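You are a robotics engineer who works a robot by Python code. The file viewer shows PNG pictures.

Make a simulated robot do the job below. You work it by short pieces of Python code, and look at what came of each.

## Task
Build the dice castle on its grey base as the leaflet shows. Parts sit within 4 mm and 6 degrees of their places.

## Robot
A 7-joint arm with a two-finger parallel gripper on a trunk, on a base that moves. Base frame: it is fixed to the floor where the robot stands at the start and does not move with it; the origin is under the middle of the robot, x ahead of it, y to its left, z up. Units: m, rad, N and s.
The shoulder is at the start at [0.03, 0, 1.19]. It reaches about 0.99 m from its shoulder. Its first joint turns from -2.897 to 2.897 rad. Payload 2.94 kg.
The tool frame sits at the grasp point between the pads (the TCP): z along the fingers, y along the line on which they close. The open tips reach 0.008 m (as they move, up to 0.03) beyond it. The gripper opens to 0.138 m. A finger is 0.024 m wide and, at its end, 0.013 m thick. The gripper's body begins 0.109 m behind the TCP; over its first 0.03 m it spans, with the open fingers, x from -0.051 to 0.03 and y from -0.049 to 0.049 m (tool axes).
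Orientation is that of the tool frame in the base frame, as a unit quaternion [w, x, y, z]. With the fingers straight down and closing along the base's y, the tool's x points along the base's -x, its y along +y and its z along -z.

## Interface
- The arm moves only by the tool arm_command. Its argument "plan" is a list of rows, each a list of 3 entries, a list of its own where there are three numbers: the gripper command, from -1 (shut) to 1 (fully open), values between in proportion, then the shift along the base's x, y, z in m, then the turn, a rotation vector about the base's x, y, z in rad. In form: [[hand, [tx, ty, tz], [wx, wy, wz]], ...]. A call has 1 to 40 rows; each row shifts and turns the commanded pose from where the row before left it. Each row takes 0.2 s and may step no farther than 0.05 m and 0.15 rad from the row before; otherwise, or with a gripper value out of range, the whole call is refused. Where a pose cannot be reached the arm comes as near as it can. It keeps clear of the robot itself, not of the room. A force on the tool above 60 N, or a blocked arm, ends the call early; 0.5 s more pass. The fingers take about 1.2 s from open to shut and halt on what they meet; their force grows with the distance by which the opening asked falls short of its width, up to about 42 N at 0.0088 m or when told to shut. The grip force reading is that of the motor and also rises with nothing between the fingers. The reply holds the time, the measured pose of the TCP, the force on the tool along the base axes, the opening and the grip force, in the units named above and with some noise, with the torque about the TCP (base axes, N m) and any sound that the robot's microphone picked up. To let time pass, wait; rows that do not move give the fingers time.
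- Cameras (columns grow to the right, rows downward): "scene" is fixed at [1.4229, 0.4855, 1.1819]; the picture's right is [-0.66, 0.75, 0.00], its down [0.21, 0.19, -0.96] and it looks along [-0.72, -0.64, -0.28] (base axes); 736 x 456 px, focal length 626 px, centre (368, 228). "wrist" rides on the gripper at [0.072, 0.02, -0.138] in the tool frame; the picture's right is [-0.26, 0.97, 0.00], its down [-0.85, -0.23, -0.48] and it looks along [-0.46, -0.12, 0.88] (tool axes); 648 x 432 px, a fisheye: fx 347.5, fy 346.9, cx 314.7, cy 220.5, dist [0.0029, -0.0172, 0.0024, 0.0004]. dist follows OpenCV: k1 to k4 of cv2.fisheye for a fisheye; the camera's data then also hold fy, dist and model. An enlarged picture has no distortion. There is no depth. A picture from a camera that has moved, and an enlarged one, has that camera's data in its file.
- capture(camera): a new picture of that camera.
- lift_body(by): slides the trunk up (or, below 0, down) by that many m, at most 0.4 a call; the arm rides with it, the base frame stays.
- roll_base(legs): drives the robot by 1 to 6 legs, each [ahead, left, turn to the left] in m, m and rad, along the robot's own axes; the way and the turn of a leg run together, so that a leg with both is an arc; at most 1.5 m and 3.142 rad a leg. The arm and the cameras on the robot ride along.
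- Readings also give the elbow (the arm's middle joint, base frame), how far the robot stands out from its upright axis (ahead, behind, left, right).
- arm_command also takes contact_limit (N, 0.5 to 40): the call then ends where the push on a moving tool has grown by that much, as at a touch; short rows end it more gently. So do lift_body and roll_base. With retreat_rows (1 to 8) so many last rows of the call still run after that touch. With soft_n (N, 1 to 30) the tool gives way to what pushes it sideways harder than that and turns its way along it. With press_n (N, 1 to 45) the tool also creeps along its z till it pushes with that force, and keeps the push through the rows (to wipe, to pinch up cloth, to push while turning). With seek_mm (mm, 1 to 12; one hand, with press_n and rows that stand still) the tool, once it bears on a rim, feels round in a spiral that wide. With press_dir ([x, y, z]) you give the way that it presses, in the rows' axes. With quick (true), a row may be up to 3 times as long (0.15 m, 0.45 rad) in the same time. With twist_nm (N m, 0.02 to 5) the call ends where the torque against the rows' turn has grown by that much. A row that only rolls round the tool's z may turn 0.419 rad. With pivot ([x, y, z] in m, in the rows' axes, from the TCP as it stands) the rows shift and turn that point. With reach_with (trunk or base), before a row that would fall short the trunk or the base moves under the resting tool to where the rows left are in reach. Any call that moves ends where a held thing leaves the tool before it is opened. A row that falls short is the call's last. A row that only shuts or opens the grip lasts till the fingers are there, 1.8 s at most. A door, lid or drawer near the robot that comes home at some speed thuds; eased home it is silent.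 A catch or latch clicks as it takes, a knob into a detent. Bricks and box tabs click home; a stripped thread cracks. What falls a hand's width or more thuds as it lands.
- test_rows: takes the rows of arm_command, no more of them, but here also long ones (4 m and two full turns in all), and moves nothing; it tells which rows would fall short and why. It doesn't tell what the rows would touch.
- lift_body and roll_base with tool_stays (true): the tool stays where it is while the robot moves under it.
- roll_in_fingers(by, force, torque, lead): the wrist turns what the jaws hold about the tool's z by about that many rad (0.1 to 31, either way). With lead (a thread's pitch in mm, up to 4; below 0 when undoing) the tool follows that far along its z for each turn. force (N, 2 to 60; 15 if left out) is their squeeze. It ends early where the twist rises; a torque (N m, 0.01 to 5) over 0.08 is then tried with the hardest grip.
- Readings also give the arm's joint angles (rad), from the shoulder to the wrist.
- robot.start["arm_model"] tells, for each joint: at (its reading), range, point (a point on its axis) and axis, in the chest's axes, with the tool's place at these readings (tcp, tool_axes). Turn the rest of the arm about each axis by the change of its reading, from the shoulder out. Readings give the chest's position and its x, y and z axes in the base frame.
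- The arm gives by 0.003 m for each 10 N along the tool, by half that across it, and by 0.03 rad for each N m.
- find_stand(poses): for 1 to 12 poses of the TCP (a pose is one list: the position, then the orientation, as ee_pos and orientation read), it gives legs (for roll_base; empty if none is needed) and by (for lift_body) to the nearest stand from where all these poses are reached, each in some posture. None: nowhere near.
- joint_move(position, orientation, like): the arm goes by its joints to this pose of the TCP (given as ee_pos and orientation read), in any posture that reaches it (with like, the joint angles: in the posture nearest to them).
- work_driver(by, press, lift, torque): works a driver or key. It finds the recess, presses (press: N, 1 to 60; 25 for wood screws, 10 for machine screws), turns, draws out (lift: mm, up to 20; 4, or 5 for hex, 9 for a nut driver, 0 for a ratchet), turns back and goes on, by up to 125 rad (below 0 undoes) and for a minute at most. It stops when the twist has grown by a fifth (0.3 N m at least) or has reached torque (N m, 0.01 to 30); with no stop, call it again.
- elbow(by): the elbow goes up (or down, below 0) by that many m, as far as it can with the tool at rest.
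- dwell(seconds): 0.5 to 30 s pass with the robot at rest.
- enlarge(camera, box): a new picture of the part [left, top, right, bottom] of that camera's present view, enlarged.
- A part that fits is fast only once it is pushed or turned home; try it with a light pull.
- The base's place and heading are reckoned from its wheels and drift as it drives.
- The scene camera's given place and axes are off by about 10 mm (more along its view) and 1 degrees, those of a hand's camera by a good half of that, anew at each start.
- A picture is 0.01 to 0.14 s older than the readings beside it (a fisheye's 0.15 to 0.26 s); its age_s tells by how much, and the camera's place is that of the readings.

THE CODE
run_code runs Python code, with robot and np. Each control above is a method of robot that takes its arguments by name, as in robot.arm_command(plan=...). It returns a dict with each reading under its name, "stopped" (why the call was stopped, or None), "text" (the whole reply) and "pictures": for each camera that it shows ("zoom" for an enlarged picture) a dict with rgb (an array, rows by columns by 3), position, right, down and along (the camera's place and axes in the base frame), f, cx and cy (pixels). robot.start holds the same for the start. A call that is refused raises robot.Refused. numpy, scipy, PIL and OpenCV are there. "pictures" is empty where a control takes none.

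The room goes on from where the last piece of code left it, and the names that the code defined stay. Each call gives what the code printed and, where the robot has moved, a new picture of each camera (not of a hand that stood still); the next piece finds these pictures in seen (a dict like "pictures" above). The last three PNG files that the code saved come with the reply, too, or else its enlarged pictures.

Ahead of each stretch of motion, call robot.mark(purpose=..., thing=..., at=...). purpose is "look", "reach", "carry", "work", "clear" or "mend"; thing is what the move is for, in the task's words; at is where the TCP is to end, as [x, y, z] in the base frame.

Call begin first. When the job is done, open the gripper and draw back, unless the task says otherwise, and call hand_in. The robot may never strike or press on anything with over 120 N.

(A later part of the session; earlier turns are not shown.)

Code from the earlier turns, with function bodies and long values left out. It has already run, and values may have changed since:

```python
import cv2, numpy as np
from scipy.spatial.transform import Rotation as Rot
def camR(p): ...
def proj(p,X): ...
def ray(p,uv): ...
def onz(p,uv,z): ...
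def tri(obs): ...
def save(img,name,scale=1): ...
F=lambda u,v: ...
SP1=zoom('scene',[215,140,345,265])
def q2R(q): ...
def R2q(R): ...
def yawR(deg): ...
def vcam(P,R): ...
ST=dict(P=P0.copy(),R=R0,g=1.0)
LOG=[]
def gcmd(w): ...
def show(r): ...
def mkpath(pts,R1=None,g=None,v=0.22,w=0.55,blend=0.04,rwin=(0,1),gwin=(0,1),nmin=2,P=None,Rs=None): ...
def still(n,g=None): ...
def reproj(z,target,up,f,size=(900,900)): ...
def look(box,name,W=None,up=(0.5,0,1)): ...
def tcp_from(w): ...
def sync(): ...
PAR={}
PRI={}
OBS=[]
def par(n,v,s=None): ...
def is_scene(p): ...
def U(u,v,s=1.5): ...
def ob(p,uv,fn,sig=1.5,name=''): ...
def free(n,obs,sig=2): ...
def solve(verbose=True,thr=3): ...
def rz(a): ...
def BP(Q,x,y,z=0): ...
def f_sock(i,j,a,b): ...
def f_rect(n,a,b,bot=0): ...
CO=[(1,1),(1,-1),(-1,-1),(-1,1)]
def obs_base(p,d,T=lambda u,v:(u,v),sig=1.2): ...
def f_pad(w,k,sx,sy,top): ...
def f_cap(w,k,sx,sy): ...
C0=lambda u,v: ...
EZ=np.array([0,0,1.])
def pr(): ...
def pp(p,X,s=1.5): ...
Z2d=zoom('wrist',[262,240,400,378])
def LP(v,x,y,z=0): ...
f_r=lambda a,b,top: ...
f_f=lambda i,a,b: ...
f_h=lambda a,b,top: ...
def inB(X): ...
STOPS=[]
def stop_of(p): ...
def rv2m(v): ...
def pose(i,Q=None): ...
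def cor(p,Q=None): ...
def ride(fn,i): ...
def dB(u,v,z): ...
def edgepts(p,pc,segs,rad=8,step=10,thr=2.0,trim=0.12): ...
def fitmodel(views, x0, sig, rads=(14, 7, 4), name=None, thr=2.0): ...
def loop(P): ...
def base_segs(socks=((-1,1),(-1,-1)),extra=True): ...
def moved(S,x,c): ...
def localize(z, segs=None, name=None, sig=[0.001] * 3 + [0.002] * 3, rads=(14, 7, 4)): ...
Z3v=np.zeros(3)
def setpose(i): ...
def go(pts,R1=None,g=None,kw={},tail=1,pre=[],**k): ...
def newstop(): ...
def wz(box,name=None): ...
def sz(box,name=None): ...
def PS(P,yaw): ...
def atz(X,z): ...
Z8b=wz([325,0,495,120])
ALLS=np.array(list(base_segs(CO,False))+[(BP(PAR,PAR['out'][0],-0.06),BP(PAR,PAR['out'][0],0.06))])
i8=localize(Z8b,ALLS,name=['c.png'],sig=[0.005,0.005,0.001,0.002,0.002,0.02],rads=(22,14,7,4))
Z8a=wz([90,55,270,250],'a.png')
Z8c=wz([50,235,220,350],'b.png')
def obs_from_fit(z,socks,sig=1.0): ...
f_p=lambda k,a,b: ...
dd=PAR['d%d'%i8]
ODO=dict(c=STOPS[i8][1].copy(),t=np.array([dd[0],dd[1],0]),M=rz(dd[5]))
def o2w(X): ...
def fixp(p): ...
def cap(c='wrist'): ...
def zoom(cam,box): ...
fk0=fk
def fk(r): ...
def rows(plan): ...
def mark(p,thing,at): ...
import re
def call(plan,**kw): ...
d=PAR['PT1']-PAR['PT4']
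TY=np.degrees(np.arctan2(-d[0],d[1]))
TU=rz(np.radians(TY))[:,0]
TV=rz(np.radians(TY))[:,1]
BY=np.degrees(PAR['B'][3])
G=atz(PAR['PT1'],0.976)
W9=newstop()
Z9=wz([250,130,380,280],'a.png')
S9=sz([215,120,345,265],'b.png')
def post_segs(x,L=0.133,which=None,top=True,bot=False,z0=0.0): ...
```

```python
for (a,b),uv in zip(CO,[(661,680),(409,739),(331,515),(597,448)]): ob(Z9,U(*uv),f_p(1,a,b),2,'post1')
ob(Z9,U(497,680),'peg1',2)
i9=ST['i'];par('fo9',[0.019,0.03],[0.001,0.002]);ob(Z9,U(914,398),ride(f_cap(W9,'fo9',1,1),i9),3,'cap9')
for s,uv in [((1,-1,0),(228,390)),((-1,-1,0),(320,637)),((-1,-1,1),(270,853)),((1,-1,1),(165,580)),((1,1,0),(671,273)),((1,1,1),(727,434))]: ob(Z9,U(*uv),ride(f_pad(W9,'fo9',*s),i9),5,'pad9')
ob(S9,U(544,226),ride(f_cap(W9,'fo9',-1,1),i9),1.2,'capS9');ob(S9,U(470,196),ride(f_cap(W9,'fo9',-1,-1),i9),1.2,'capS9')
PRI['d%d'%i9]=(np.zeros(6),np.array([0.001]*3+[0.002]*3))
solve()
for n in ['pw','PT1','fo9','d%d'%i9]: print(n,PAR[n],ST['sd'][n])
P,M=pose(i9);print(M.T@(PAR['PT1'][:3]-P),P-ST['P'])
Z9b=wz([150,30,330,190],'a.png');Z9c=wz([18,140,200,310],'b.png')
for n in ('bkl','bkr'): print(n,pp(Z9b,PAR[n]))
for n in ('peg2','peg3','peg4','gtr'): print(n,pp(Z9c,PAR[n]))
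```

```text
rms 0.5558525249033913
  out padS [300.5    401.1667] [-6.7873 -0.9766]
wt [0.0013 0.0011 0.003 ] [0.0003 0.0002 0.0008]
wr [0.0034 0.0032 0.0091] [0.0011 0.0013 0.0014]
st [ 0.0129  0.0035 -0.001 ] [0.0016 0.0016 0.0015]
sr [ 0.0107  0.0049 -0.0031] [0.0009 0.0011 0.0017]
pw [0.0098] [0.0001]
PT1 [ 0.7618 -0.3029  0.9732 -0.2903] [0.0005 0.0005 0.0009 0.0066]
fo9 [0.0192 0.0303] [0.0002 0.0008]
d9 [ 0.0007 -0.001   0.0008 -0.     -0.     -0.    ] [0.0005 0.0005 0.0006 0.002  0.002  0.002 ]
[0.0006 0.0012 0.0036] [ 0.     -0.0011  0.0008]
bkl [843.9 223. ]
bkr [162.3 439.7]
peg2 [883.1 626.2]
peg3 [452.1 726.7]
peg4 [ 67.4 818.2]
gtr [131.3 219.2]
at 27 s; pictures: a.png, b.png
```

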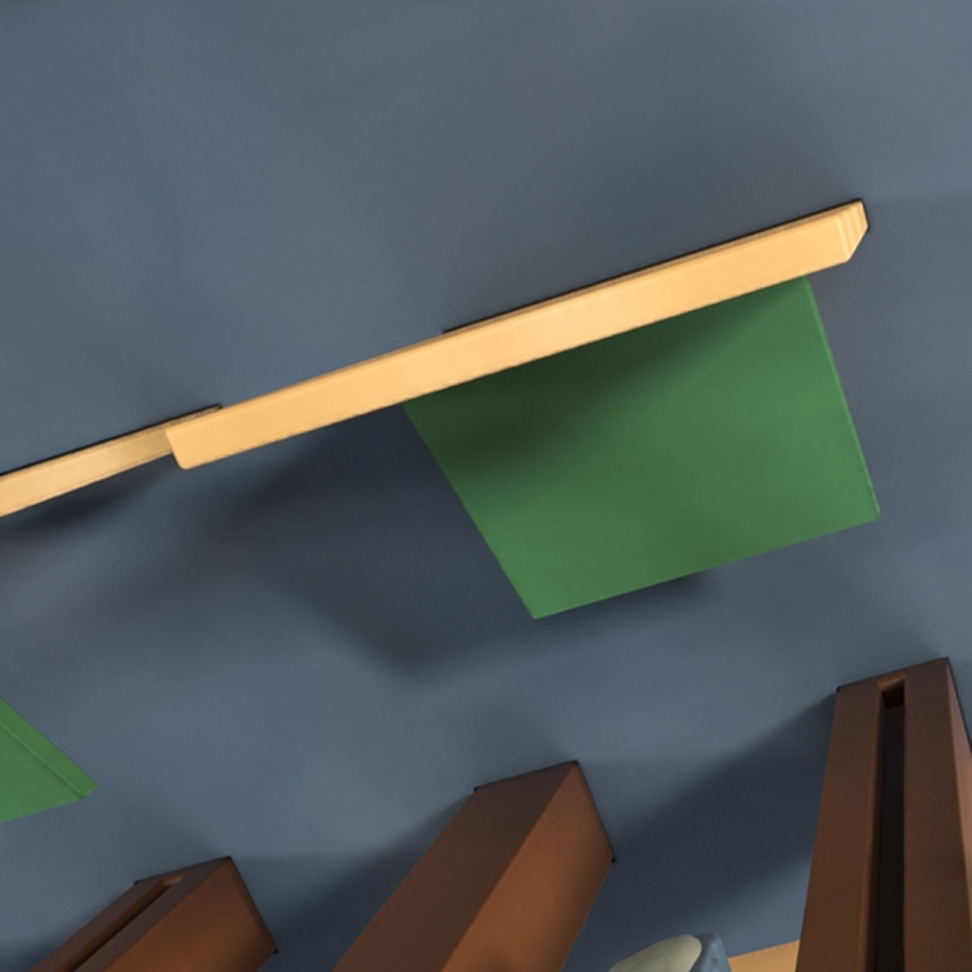

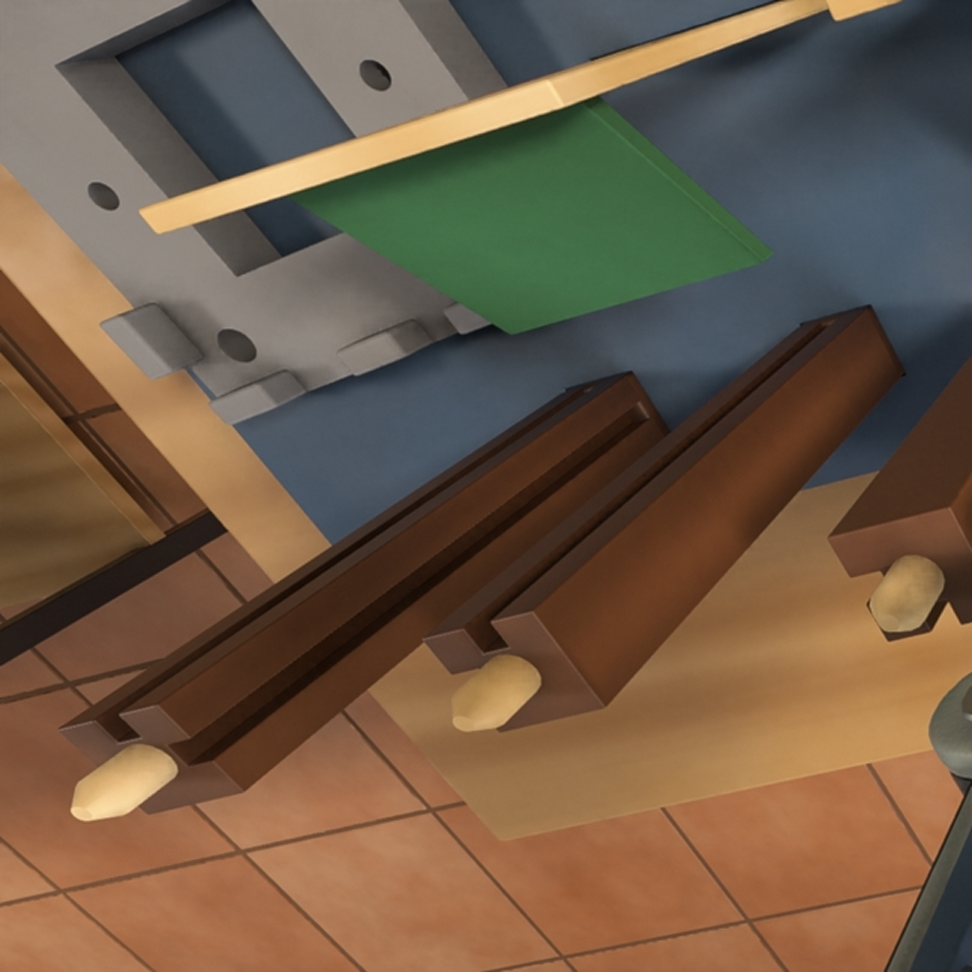

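```python
for n,uv in [('bkl',(840,240)),('bkr',(173,449))]: ob(Z9b,U(*uv),n,2)
for n,uv in [('peg2',(888,620)),('peg3',(462,722)),('peg4',(82,814)),('gtr',(148,221)),('gtl',(556,93))]: ob(Z9c,U(*uv),n)
for s,uv in [((2,-1,1),(951,508)),((2,-1,-1),(828,538)),((3,-1,1),(535,611)),((3,-1,-1),(422,639)),((3,1,1),(606,707)),((4,-1,1),(159,705)),((4,-1,-1),(58,730)),((4,1,1),(245,791))]: ob(Z9c,U(*uv),f_p(*s),1.3,'post')
for s,uv in [((1,0,1),(375,75)),((1,0,-1),(104,196)),((0,1,-1),(236,345)),((2,-1,-1),(54,65)),((2,1,-1),(237,276))]: ob(Z9c,U(*uv),f_f(*s),1.5,'roof9')
solve()
for n in ['pw','PT1','PT2','PT3','PT4','fo9','d%d'%i9]: print(n,PAR[n],ST['sd'][n])
P,M=pose(i9);print(M.T@(PAR['PT1'][:3]-P),P-ST['P'],(Rot.from_matrix(M)*ST['R'].inv()).as_rotvec(degrees=True),(fk(ST['r'])[1]*ST['R'].inv()).as_rotvec(degrees=True))
```

```text
rms 0.5736120135773494
  out padS [300.5    401.1667] [-6.7383 -0.9264]
  out capS9 [313.1667 130.5   ] [-0.6965 -3.6646]
wt [0.0014 0.0011 0.0028] [0.0002 0.0002 0.0008]
wr [0.0034 0.0033 0.0089] [0.0011 0.0013 0.0014]
st [ 0.0127  0.0036 -0.0006] [0.0016 0.0016 0.0015]
sr [ 0.0109  0.0047 -0.0029] [0.0009 0.0011 0.0017]
pw [0.0098] [0.]
PT1 [ 0.7619 -0.303   0.9733 -0.2902] [0.0005 0.0004 0.0009 0.0064]
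PT2 [ 0.7422 -0.37    0.9731 -0.2982] [0.0005 0.0005 0.0009 0.0096]
PT3 [ 0.7223 -0.437   0.973  -0.289 ] [0.0005 0.0007 0.0009 0.0137]
PT4 [ 0.7024 -0.5039  0.9732 -0.2901] [0.0006 0.0008 0.0009 0.0145]
fo9 [0.0193 0.0308] [0.0002 0.0009]
d9 [ 0.0001 -0.0006  0.0025 -0.0004 -0.0002  0.0003] [0.0004 0.0004 0.0004 0.0013 0.0015 0.0012]
[-0.0002  0.001   0.0053] [-0.0006 -0.0006  0.0025] [-0.2113  0.1463  0.1156] [-0.192   0.1583  0.0908]
at 27 s; pictures: none, as the robot has not moved
```

```python
import time
def shift(a,b):
    f=lambda z:cv2.cvtColor(z['rgb'],cv2.COLOR_RGB2GRAY).astype(np.float32)
    return cv2.phaseCorrelate(f(a),f(b),cv2.createHanningWindow(f(a).shape[::-1],cv2.CV_32F))
z=wz([18,140,200,310]);print(shift(Z9c,z),z['age_s'],z['position']-Z9c['position'])
time.sleep(0.6)
z=wz([18,140,200,310]);print(shift(Z9c,z),z['age_s'],z['position']-Z9c['position'])
z=wz([250,130,380,280]);print(shift(Z9,z));print(robot.capture(camera='wrist')['text'])
s=sz([215,120,345,265]);print(shift({'rgb':S9['rgb'][0:220,300:420]},{'rgb':s['rgb'][0:220,300:420]}))
```

```text
((0.01348746204695317, -0.004375532958306394), 0.9914860794446468) 0.214 [0. 0. 0.]
((-0.00041420145282700105, -0.011242333203711041), 0.990766131356438) 0.214 [0. 0. 0.]
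((-0.0004518179754313678, -0.00415800322434734), 0.8907280133239671)
taken
((0.0007714356913126608, 0.5035587949283951), 0.9960712655208729)
at 27 s; pictures: 110_zoom.png, 111_zoom.png, 113_zoom.png
```

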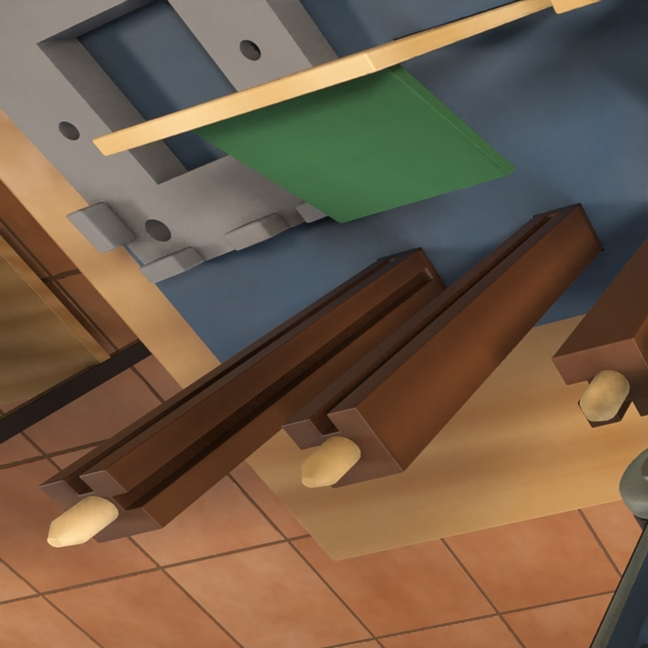

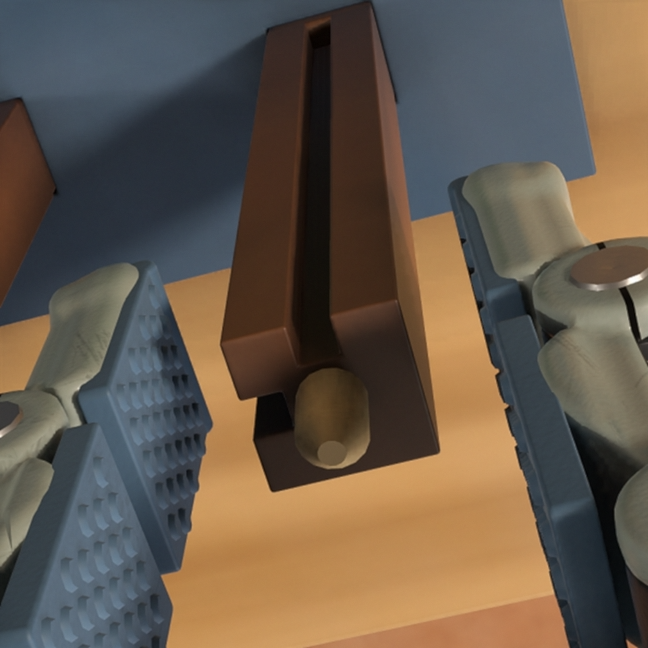

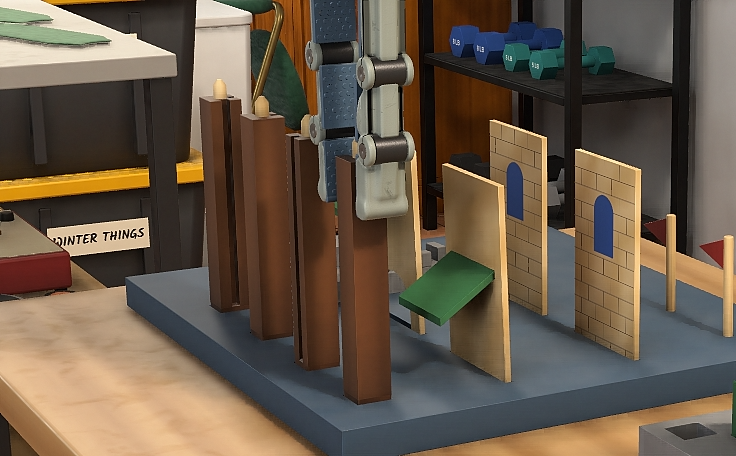

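```python
OBS[:]=[o for o in OBS if o[4]!='capS9' and not(o[4]=='padS' and abs(o[1][0]-300.5)<.1)]
PRI['d9']=(np.zeros(6),np.array([0.001,0.001,0.004]+[0.002]*3))
gp=gcmd(0.012)
call([[gcmd(0.026),0.0007*TV,Z3v]]+still(2,gp))
W10=newstop();Z10=wz([250,110,380,260],'a.png')
def post_model(x,L,faces):
    M=rv2m([x[4],x[5],0])@rz(x[3]);w=0.0099
    return lambda a,b,z:x[:3]+M@np.array([a*w,b*w,-z])
print([pp(Z10,f_p(1,a,b)(PAR)).tolist() for a,b in CO],pp(Z10,PAR['peg1']))
```

```text
{'t': 28.1, 'stopped': None, 'ee_pos': [0.7651, -0.2962, 0.9761], 'orientation': [0.0, 0.139, 0.99, -0.001], 'contact_force': [0.4, 0.4, 0.4], 'wrist_torque': [0.01, 0.04, 0.0], 'opening': 0.0202, 'grasp_force': 32.0}
TCP [ 0.7622 -0.3025  0.976 ] rpy [  0.       0.     -16.5117]
cam-cmd [-0.0008 -0.0006  0.0002] [-0.1778  0.1247  0.1006] fk-cmd [ 0.0019 -0.0011 -0.0006]
>> mean force: [0.06, 0.36, -0.5]
[[646.6, 830.5], [393.5, 889.4], [314.5, 665.4], [581.3, 599.2]] [481.6 832.3]
at 28 s; pictures: scene, wrist, a.png
```

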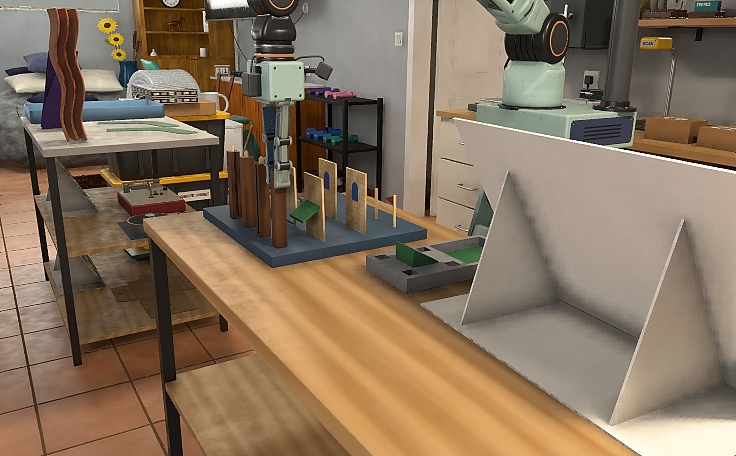

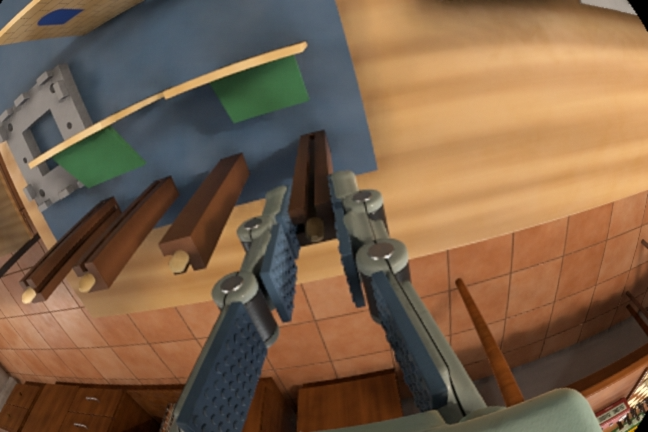

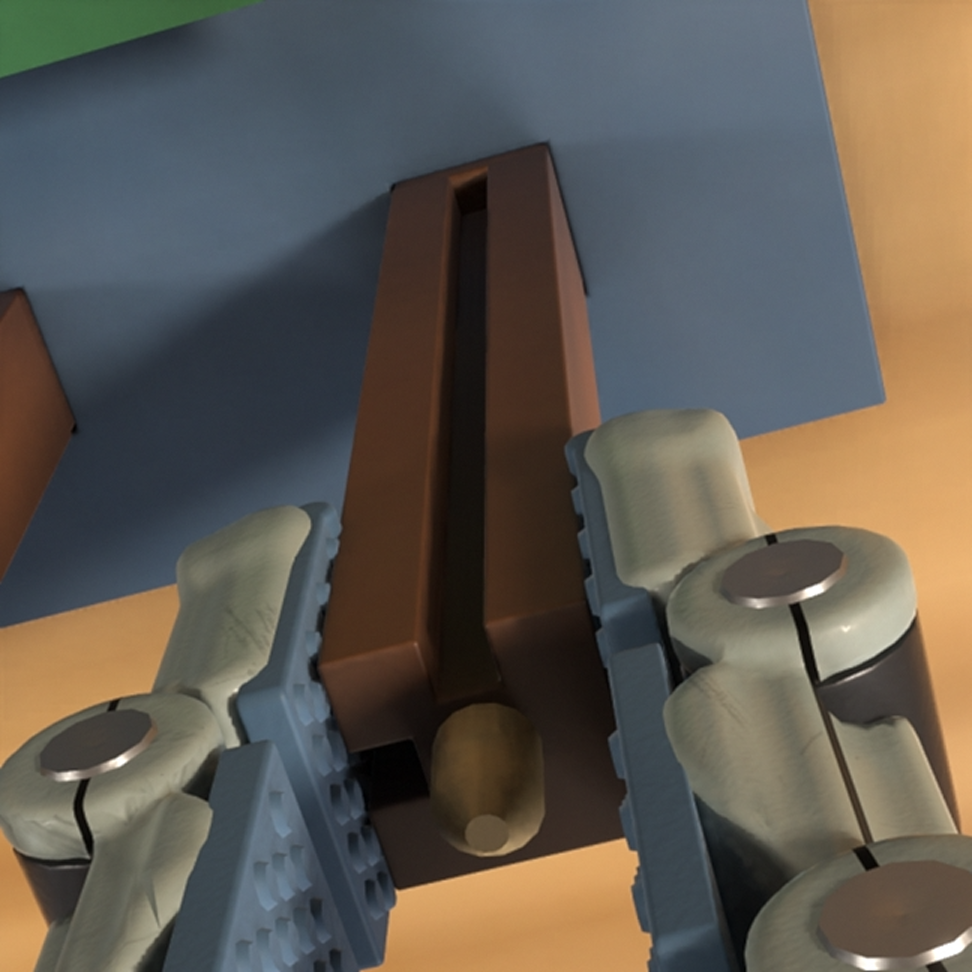

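```python
P=ST['P'].copy();Tg=BP(PAR,0.04,0.04,0);mark('carry','first corner post',atz(Tg,0.978))
go([atz(P,1.045),atz(Tg,1.045),atz(Tg,1.006)],yawR(BY),blend=0.03,v=0.15,rwin=(0.2,0.8),tail=3)
W11=newstop();Z11=wz([245,100,365,250],'a.png');Z11b=wz([170,20,370,220],'b.png');S11=sz([350,150,490,300],'c.png')
```

```text
{'t': 32.0, 'stopped': None, 'ee_pos': [0.72, -0.0441, 1.0062], 'orientation': [-0.001, 0.15, 0.989, 0.0], 'contact_force': [-0.7, 0.0, 0.6], 'wrist_torque': [0.03, 0.01, -0.01], 'opening': 0.0202, 'grasp_force': 31.8}
TCP [ 0.7208 -0.0502  1.006 ] rpy [  0.       0.     -18.0466]
cam-cmd [-0.     -0.0001 -0.0002] [-0.0226  0.015   0.2114] fk-cmd [ 0.0014 -0.0004 -0.0006]
>> mean force: [-0.09, 0.14, -0.71]
at 32 s; pictures: scene, wrist, a.png, b.png, c.png
```

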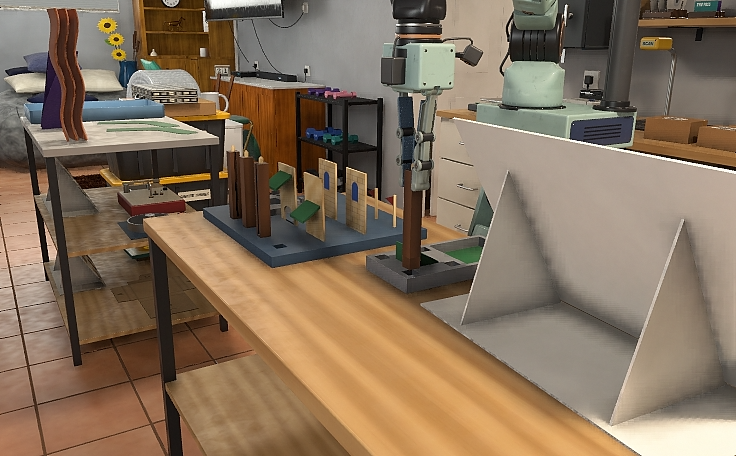

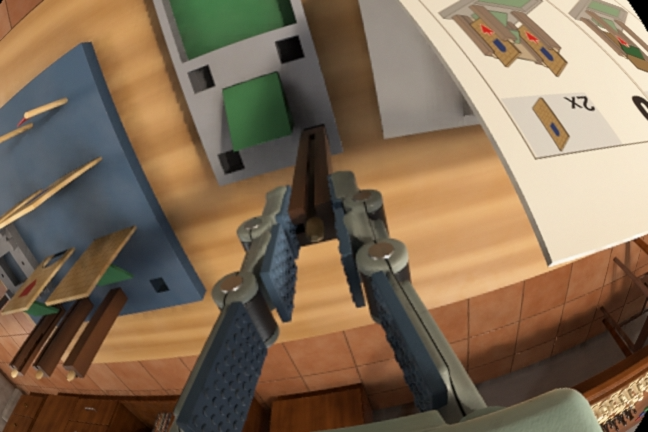

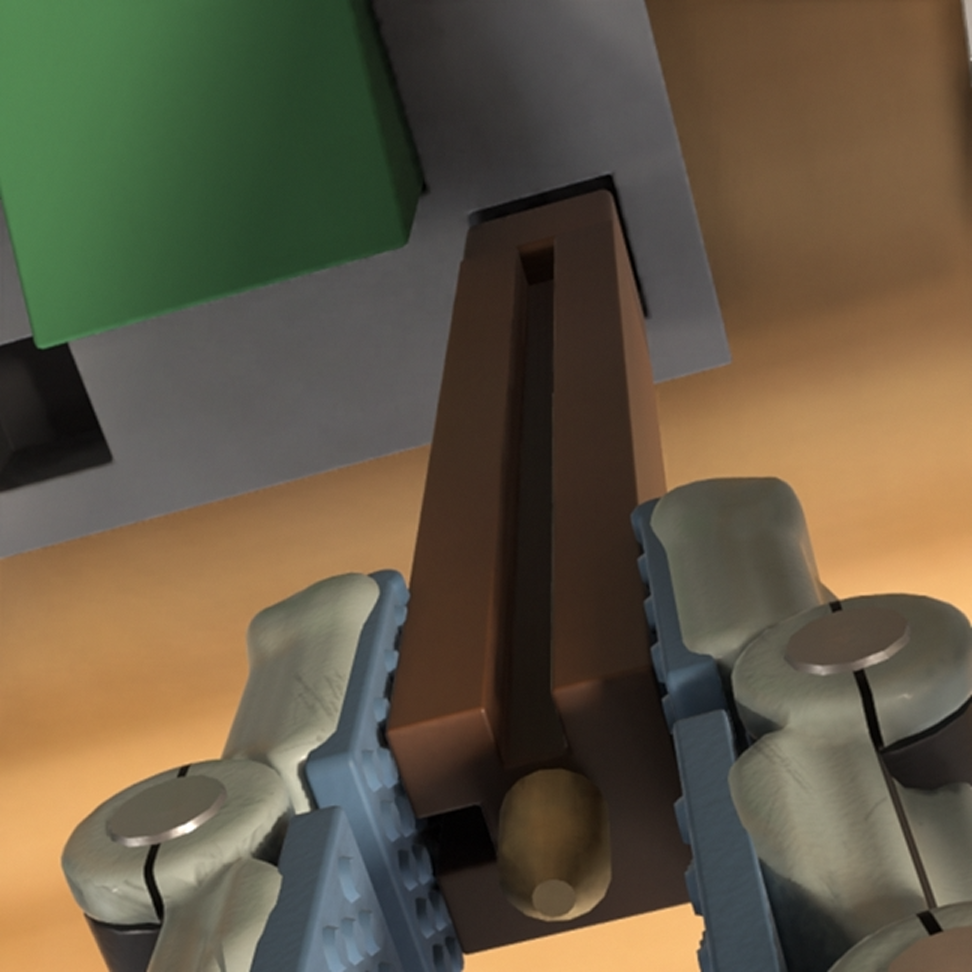

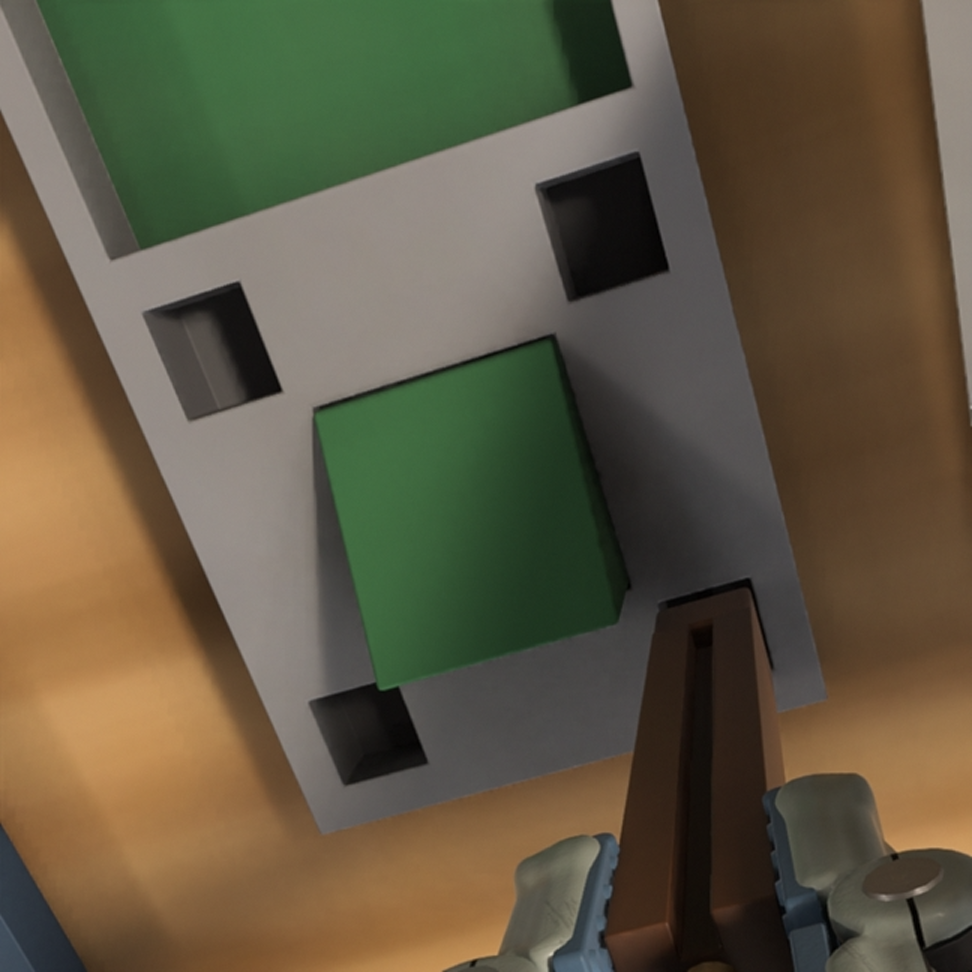

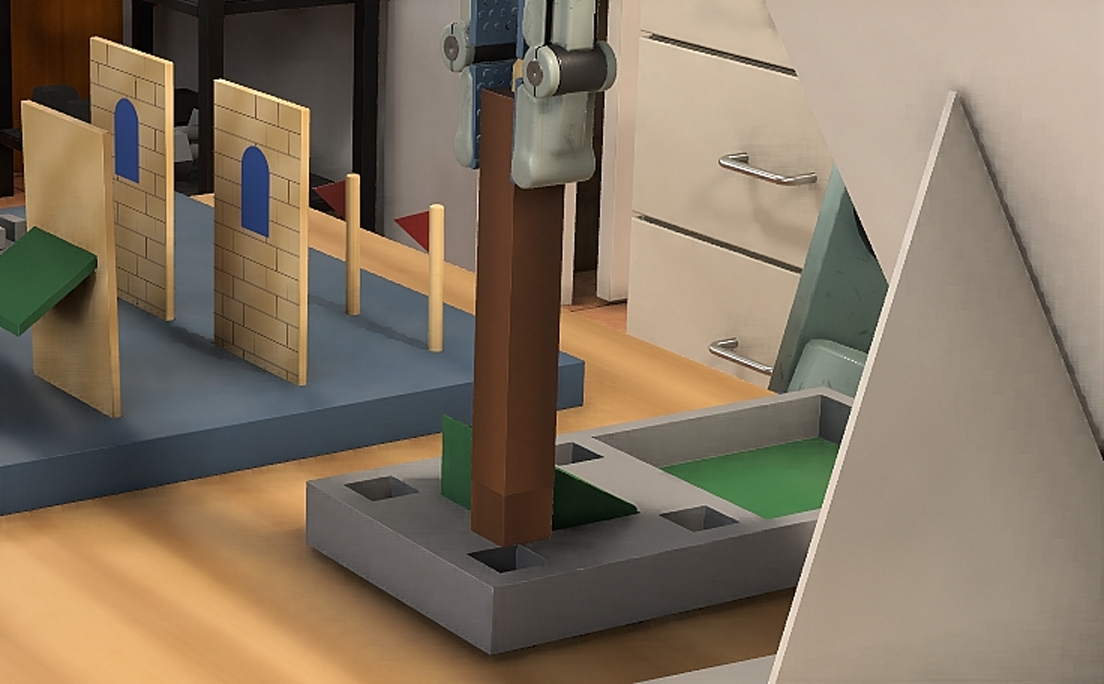

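```python
def box_segs(o,M,hx,hy,z0,z1,cam,vert=True,bot=False,top=False,crease=True):
    c=M.T@(cam-o);C=lambda a,b,z:o+M@np.array([a*hx,b*hy,z]);S=[]
    fx={a:c[0]*a>hx for a in(1,-1)};fy={b:c[1]*b>hy for b in(1,-1)}
    if vert:
        for a,b in CO:
            if (fx[a] or fy[b]) and (crease or not(fx[a] and fy[b])): S.append((C(a,b,z0),C(a,b,z1)))
    for z,on,al in ((z0,bot,False),(z1,top,True)):
        if on:
            for a in (1,-1):
                if fx[a] or al: S.append((C(a,1,z),C(a,-1,z)))
                if fy[a] or al: S.append((C(1,a,z),C(-1,a,z)))
    return S
def Mx(x): return rv2m([x[4],x[5],0])@rz(x[3])
def frozen(x,x0,cam):  # camera moved along with the part so that the set of seen edges stays the same
    return x[:3]+Mx(x)@Mx(x0).T@(cam-x0[:3])
def scene_local(s,socks,name=None):
    pc=cor(s);o=PAR['out'];S=list(base_segs(socks,False)) if socks else []
    S+=[(BP(PAR,o[0],-o[2]),BP(PAR,o[0],o[2])),(BP(PAR,o[0],o[2]),BP(PAR,-0.05,o[2])),(BP(PAR,o[0],-o[2]),BP(PAR,o[0],-o[2],-0.022)),(BP(PAR,o[0],o[2]),BP(PAR,o[0],o[2],-0.022))]
    S=np.array(S);x,sd=fitmodel([(s,pc,lambda x:S+x[0]*pc['right']+x[1]*pc['down'])],[0,0],[0.001,0.001],rads=(6,4),name=name);print('scene shift',x,sd);return x
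SSH=np.zeros(2)
def cors(s):
    pc=cor(s);pc['position']=pc['position']-SSH[0]*pc['right']-SSH[1]*pc['down'];return pc
S11b=sz([355,225,477,301]);SSH=scene_local(S11b,((1,1),(1,-1),(-1,1)))
def fit_post(zs,ss,yawoff=0,name=None,dz=0.151):
    P,M=pose(ST['i']);o=P+M@np.array([0,0,dz]);yaw=np.arctan2(-M[1,0],-M[0,0])
    x0=np.r_[o,yaw,0,0,0.0097,0.0099];V=[]
    def mk(cam,zt):
        def fn(x):
            c=frozen(x,x0,cam);xx=x.copy()
            A=box_segs(x0[:3],Mx(x0),x0[6],x0[6],0,0.017,cam,bot=True);B=box_segs(x0[:3],Mx(x0),x0[7],x0[7],0.021,zt,cam)
            f=lambda S,k:((np.array(S)-x0[:3])@Mx(x0)*[x[k]/x0[k],x[k]/x0[k],1])@Mx(x).T+x[:3]
            return np.concatenate([f(A,6),f(B,7)])
        return fn
    for z in zs: pc=cor(z);V.append((z,pc,mk(pc['position'],0.09)))
    for s in ss: pc=cors(s);V.append((s,pc,mk(pc['position'],0.11)))
    x,sd=fitmodel(V,x0,[0.002,0.002,0.002,0.01,0.01,0.01,0.0002,0.0002],name=name,rads=(10,6,4,3))
    print('foot in B (mm)',inB(x)*1000,'sd',sd[:3]*1000,'yaw err',(np.degrees(x[3]-PAR['B'][3])+45)%90-45,np.degrees(sd[3]),'tilt(B)',np.degrees(rz(PAR['B'][3]).T@[x[4],x[5],0]),'w',x[6:]*2000,'in tool',M.T@(x[:3]-P));return x
localize(Z11b,np.array(list(base_segs(((-1,1),(-1,-1),(1,-1)),True))))
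x=fit_post([Z11],[S11b],name=['a.png','b.png'])
```

```text
edges 137 inl 116 med 0.44
scene shift [0.0001 0.    ] [0.0001 0.0001]
edges 168 inl 167 med 0.34
pose err [-0.0007  0.0001 -0.0011  0.0004 -0.0005 -0.0007] sd [0.0003 0.0003 0.0004 0.0019 0.0018 0.0012]
edges 135 inl 128 med 0.29
foot in B (mm) [39.3603 39.9802  8.4806] sd [0.1128 0.0985 0.188 ] yaw err 0.07295454736991758 0.27334460466866944 tilt(B) [0.1709 0.3247 0.    ] w [19.6065 19.7991] in tool [-0.0001  0.0002  0.1517]
at 32 s; pictures: a.png, b.png
```

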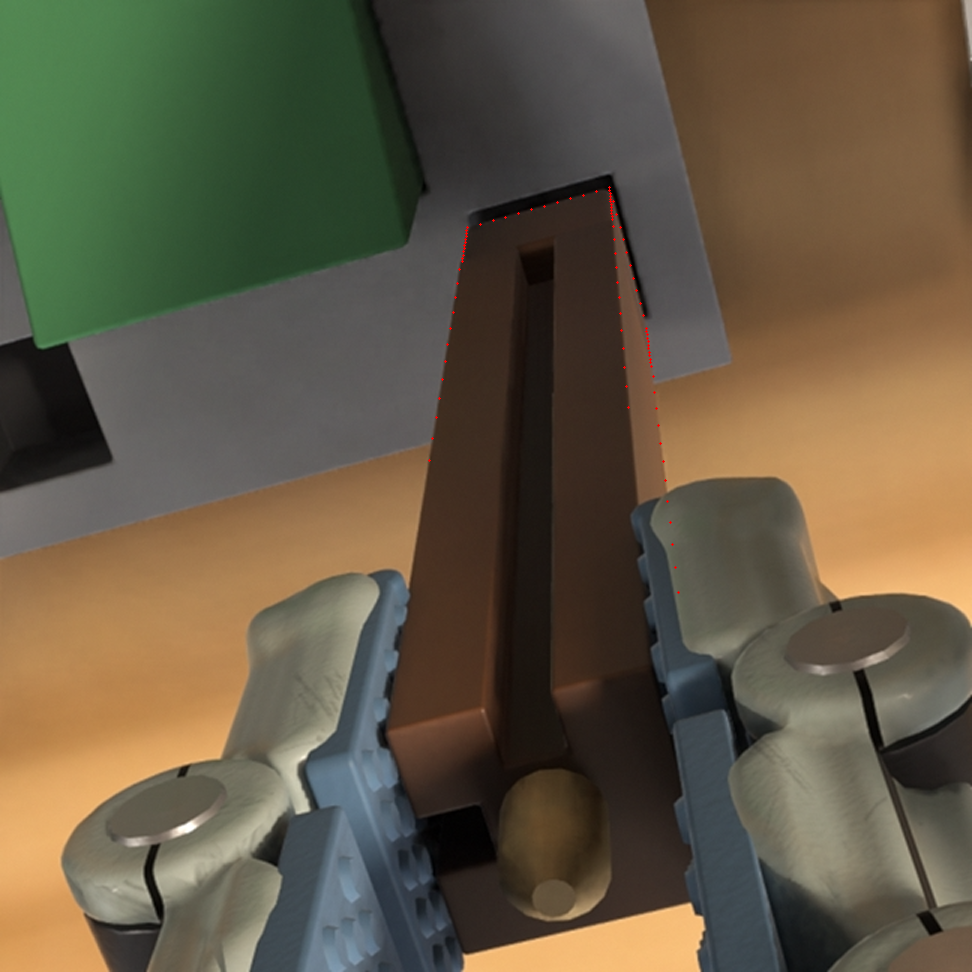

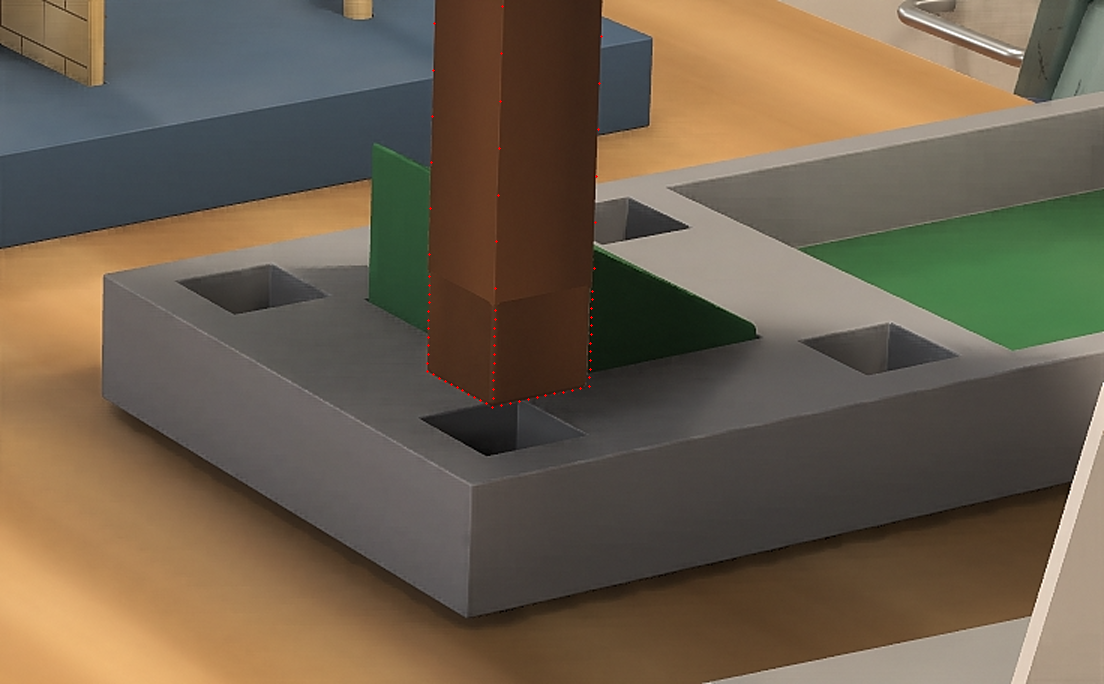

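```python
def insert(du,dv,h,depth,dyaw=0,lim=6,tilt=(0,0),step=0.005,extra=0.001,slow=0.002):
    g=ST['g'];a=max(h-0.003,0)
    rv=dB(np.radians(tilt[0]),np.radians(tilt[1]),np.radians(dyaw))
    pl=[[g,dB(du,dv,-a/2),rv],[g,dB(0,0,-a/2),Z3v]] if a>0 else [[g,dB(du,dv,0),rv]]+still(1)
    rem=h-a+depth+extra;k=min(3,int(rem/slow));pl+=[[g,dB(0,0,-slow),Z3v]]*k;rem-=k*slow
    if rem>0.004:
        n=int(np.ceil((rem-0.003)/step));pl+=[[g,dB(0,0,-(rem-0.003)/n),Z3v]]*n;rem=0.003
    pl+=[[g,dB(0,0,-rem/2),Z3v]]*2+still(2)
    return call(pl,contact_limit=lim)
e=inB(x);insert(0.04-e[0],0.04-e[1],e[2],0.020)
newstop();z=wz([170,20,370,220],'a.png');localize(z,base_segs(((-1,1),(-1,-1),(1,-1)),True));P,M=pose(ST['i']);print(inB(P+M@[0,0,0.1517])*1000);s=sz([355,225,477,301],'b.png')
```

```text
{'t': 34.8, 'stopped': None, 'ee_pos': [0.7221, -0.0448, 0.9788], 'orientation': [-0.001, 0.15, 0.989, 0.0], 'contact_force': [-0.8, 0.2, 3.3], 'wrist_torque': [-0.04, 0.06, -0.01], 'opening': 0.0202, 'grasp_force': 32.0}
TCP [ 0.7214 -0.0503  0.9765] rpy [  0.       0.     -18.0466]
cam-cmd [-0.0004 -0.0008  0.001 ] [-0.0386  0.0426  0.1062] fk-cmd [ 0.0019 -0.0004  0.0011]
>> mean force: [-0.18, 0.06, 3.68]
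edges 146 inl 146 med 0.38
pose err [ 0.0004  0.0007 -0.0004  0.0006 -0.0007  0.0004] sd [0.0003 0.0003 0.0004 0.0019 0.0018 0.0012]
[ 40.6816  39.8948 -19.1809]
at 35 s; pictures: scene, wrist, a.png, b.png
```

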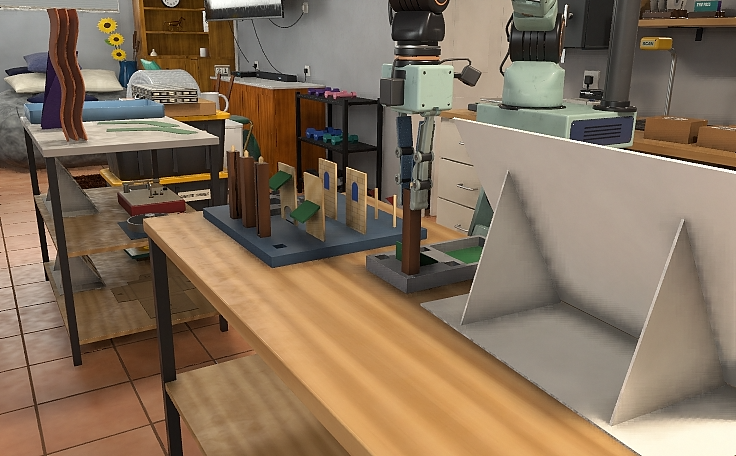

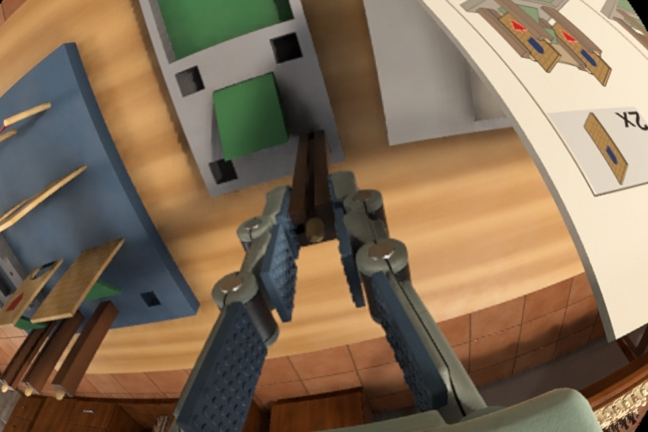

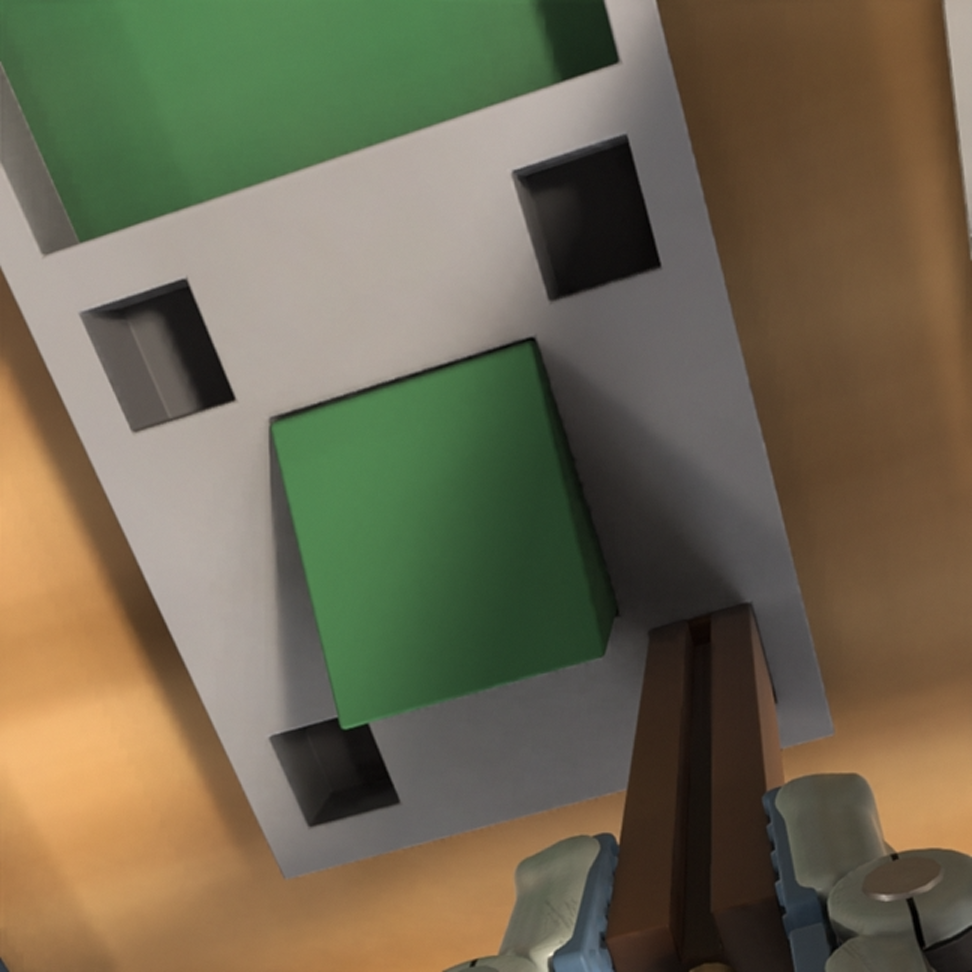

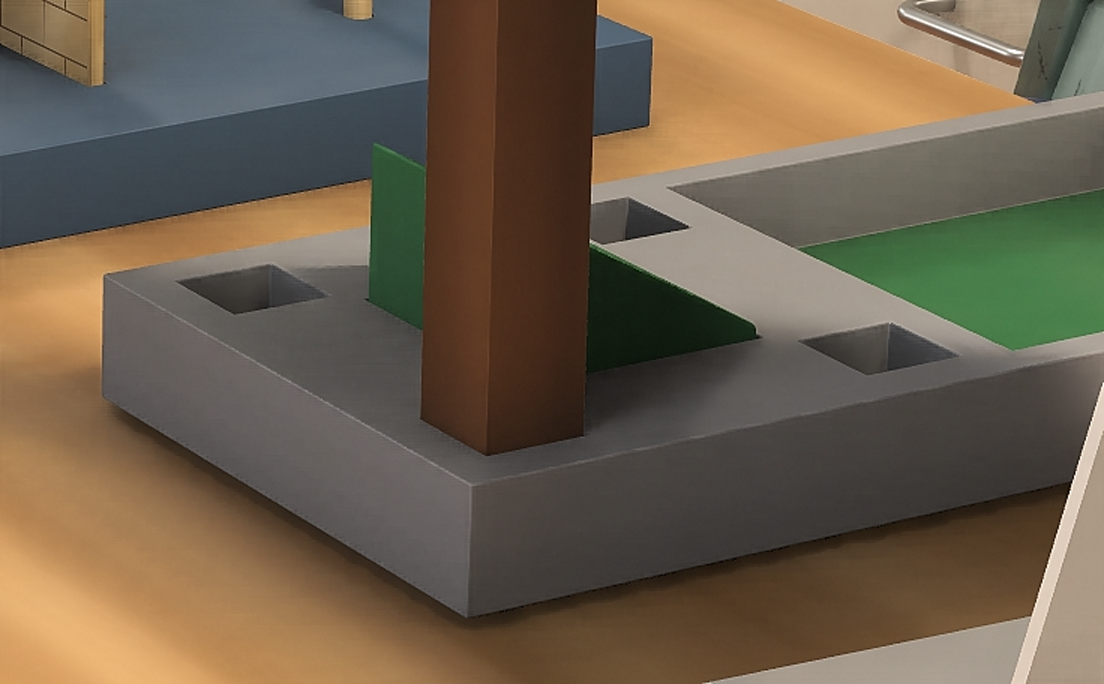

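```python
g=ST['g'];call([[g,dB(0,0,-0.0015),Z3v]]*2+still(3))
def footnow(socks=((-1,1),(-1,-1),(1,-1)),box=[170,20,370,220]):
    newstop();z=wz(box,'a.png');localize(z,base_segs(socks,True),sig=[0.001,0.001,0.003]+[0.002]*3);P,M=pose(ST['i']);print('foot',inB(P+M@[0,0,0.1517])*1000)
footnow()
```

```text
{'t': 35.9, 'stopped': None, 'ee_pos': [0.7221, -0.0447, 0.9787], 'orientation': [-0.001, 0.15, 0.989, 0.0], 'contact_force': [-1.7, 0.3, 9.3], 'wrist_torque': [0.0, 0.11, 0.01], 'opening': 0.0202, 'grasp_force': 32.2}
TCP [ 0.7214 -0.0503  0.9735] rpy [  0.       0.     -18.0466]
cam-cmd [-0.0004 -0.0006  0.0039] [-0.0627  0.0202  0.0933] fk-cmd [0.0025 0.0009 0.0041]
>> mean force: [-1.17, 0.35, 8.68]
edges 146 inl 146 med 0.38
pose err [ 0.0004  0.0006 -0.0005  0.0005 -0.0006  0.0005] sd [0.0003 0.0003 0.0004 0.0019 0.0018 0.0012]
foot [ 40.7124  39.9473 -19.3066]
at 36 s; pictures: scene, wrist, a.png
```

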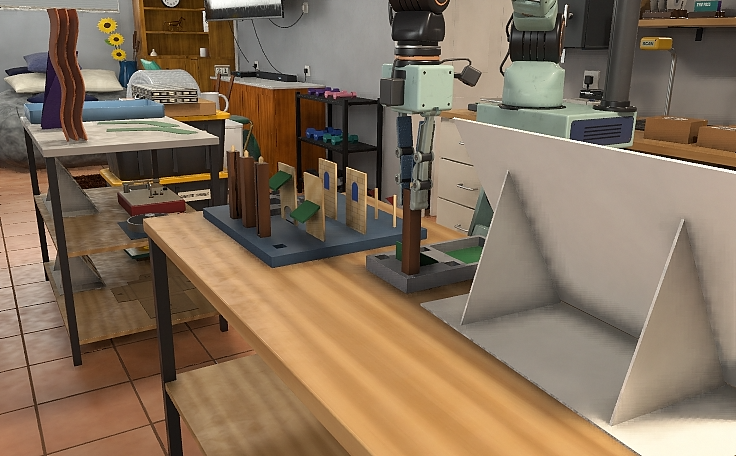

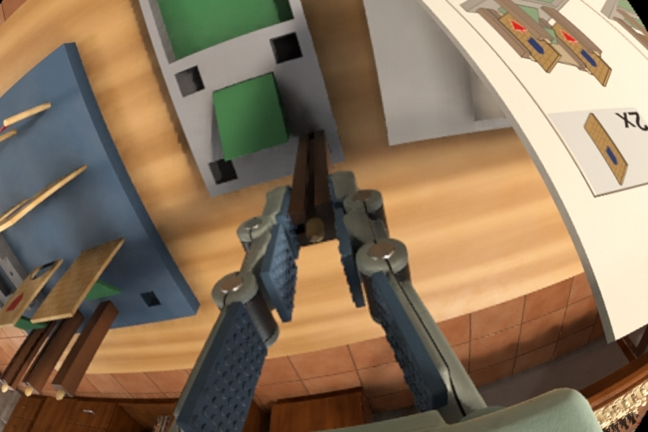

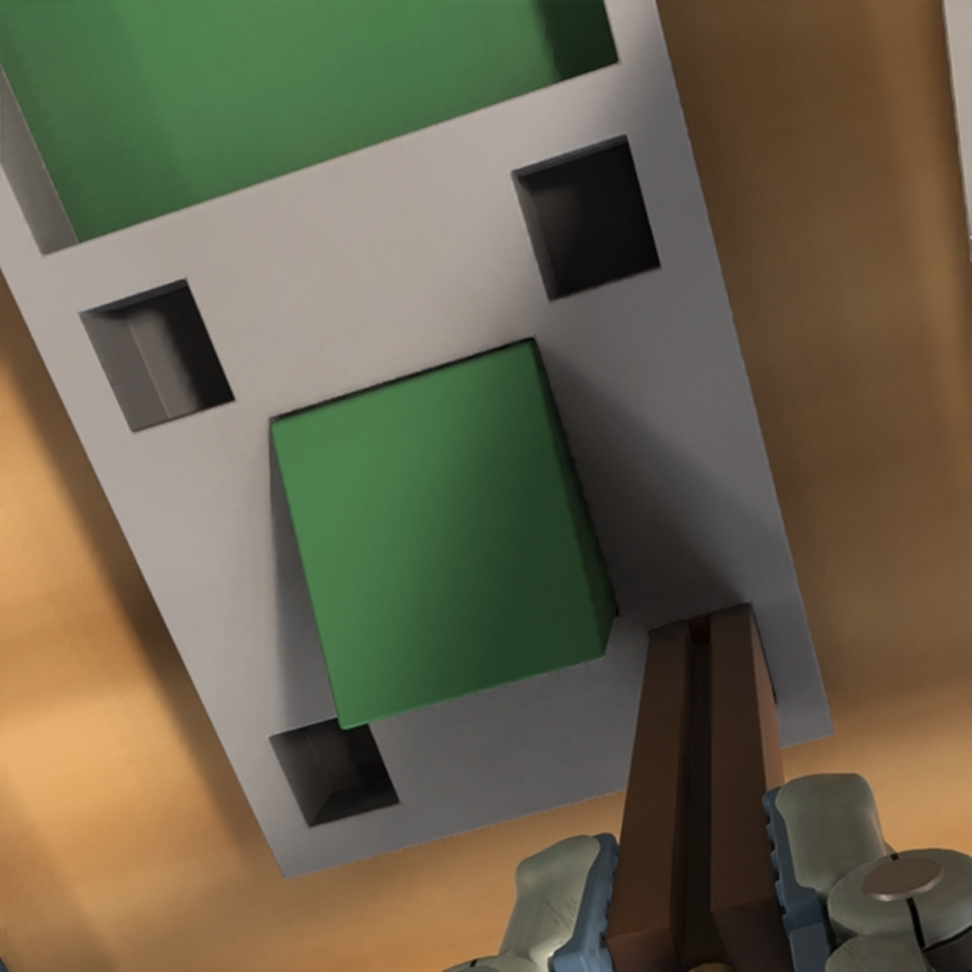

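```python
def TP(u,v,z): return u*TU+v*TV+z*EZ
def inT(X): return np.array([X[:3]@TU,X[:3]@TV,X[2]])
def release(thing,unload,w,up,v=0.15):
    P=ST['P']+unload*EZ;mark('clear',thing,P+up*EZ)
    pl=[[ST['g'],unload*EZ,Z3v]]+still(2,gcmd(w));g0=ST['g'];ST['g']=gcmd(w)
    pl+=mkpath([P+up*EZ],P=P,v=v);ST['g']=g0;return call(pl)
release('first corner post',0.0035,0.036,0.05)
G=atz(PAR['PT2'],0.976)+0.0006*TV;mark('reach','second corner post',G)
go([atz(ST['P'],1.04),atz(G,1.04),G],yawR(TY),blend=0.025,v=0.22,rwin=(0,0.7),tail=3)
newstop();z=wz([250,110,380,260],'a.png');s=sz([350,150,490,300],'b.png')
def post_top_fit(k,z,name=None):
    pc=cor(z);x0=np.r_[PAR['PT%d'%k][:3],np.radians(TY),0,0];cam=pc['position']
    A=np.array(box_segs(x0[:3],Mx(x0),0.0099,0.0099,-0.12,0,cam,top=True))
    x,sd=fitmodel([(z,pc,lambda x:(A-x0[:3])@Mx(x0)@Mx(x).T+x[:3])],x0,[0.002,0.002,0.0006,0.01,0.003,0.003],name=name,rads=(16,8,4))
    P,M=pose(ST['i']);o=M.T@(x[:3]-P);print('post in tool mm',o*1000,'yaw',np.degrees(x[3]));return o
o=post_top_fit(2,z,['a.png'])
```

```text
{'t': 37.6, 'stopped': None, 'ee_pos': [0.7229, -0.0451, 1.029], 'orientation': [0.0, 0.15, 0.989, 0.0], 'contact_force': [-0.2, 0.5, -0.4], 'wrist_torque': [-0.03, 0.0, 0.01], 'opening': 0.0361, 'grasp_force': 0.0}
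TCP [ 0.7214 -0.0503  1.027 ] rpy [  0.       0.     -18.0466]
cam-cmd [0.0006 0.0008 0.0012] [ 0.0436 -0.1516  0.1137] fk-cmd [0.0027 0.0013 0.0022]
{'t': 40.6, 'stopped': None, 'ee_pos': [0.7456, -0.3638, 0.9779], 'orientation': [0.002, 0.138, 0.99, 0.002], 'contact_force': [0.5, 0.7, 0.9], 'wrist_torque': [0.0, -0.03, 0.02], 'opening': 0.0361, 'grasp_force': 0.0}
TCP [ 0.7423 -0.3694  0.976 ] rpy [  0.       0.     -16.5117]
cam-cmd [-0.0003  0.0001  0.0013] [-0.0249 -0.2335  0.2196] fk-cmd [ 0.0019 -0.0001  0.0028]
>> mean force: [0.05, -0.43, -0.34]
edges 144 inl 142 med 0.22
post in tool mm [-0.3033 -0.58    3.8229] yaw -16.63912857318902
at 41 s; pictures: scene, wrist, b.png, a.png
```

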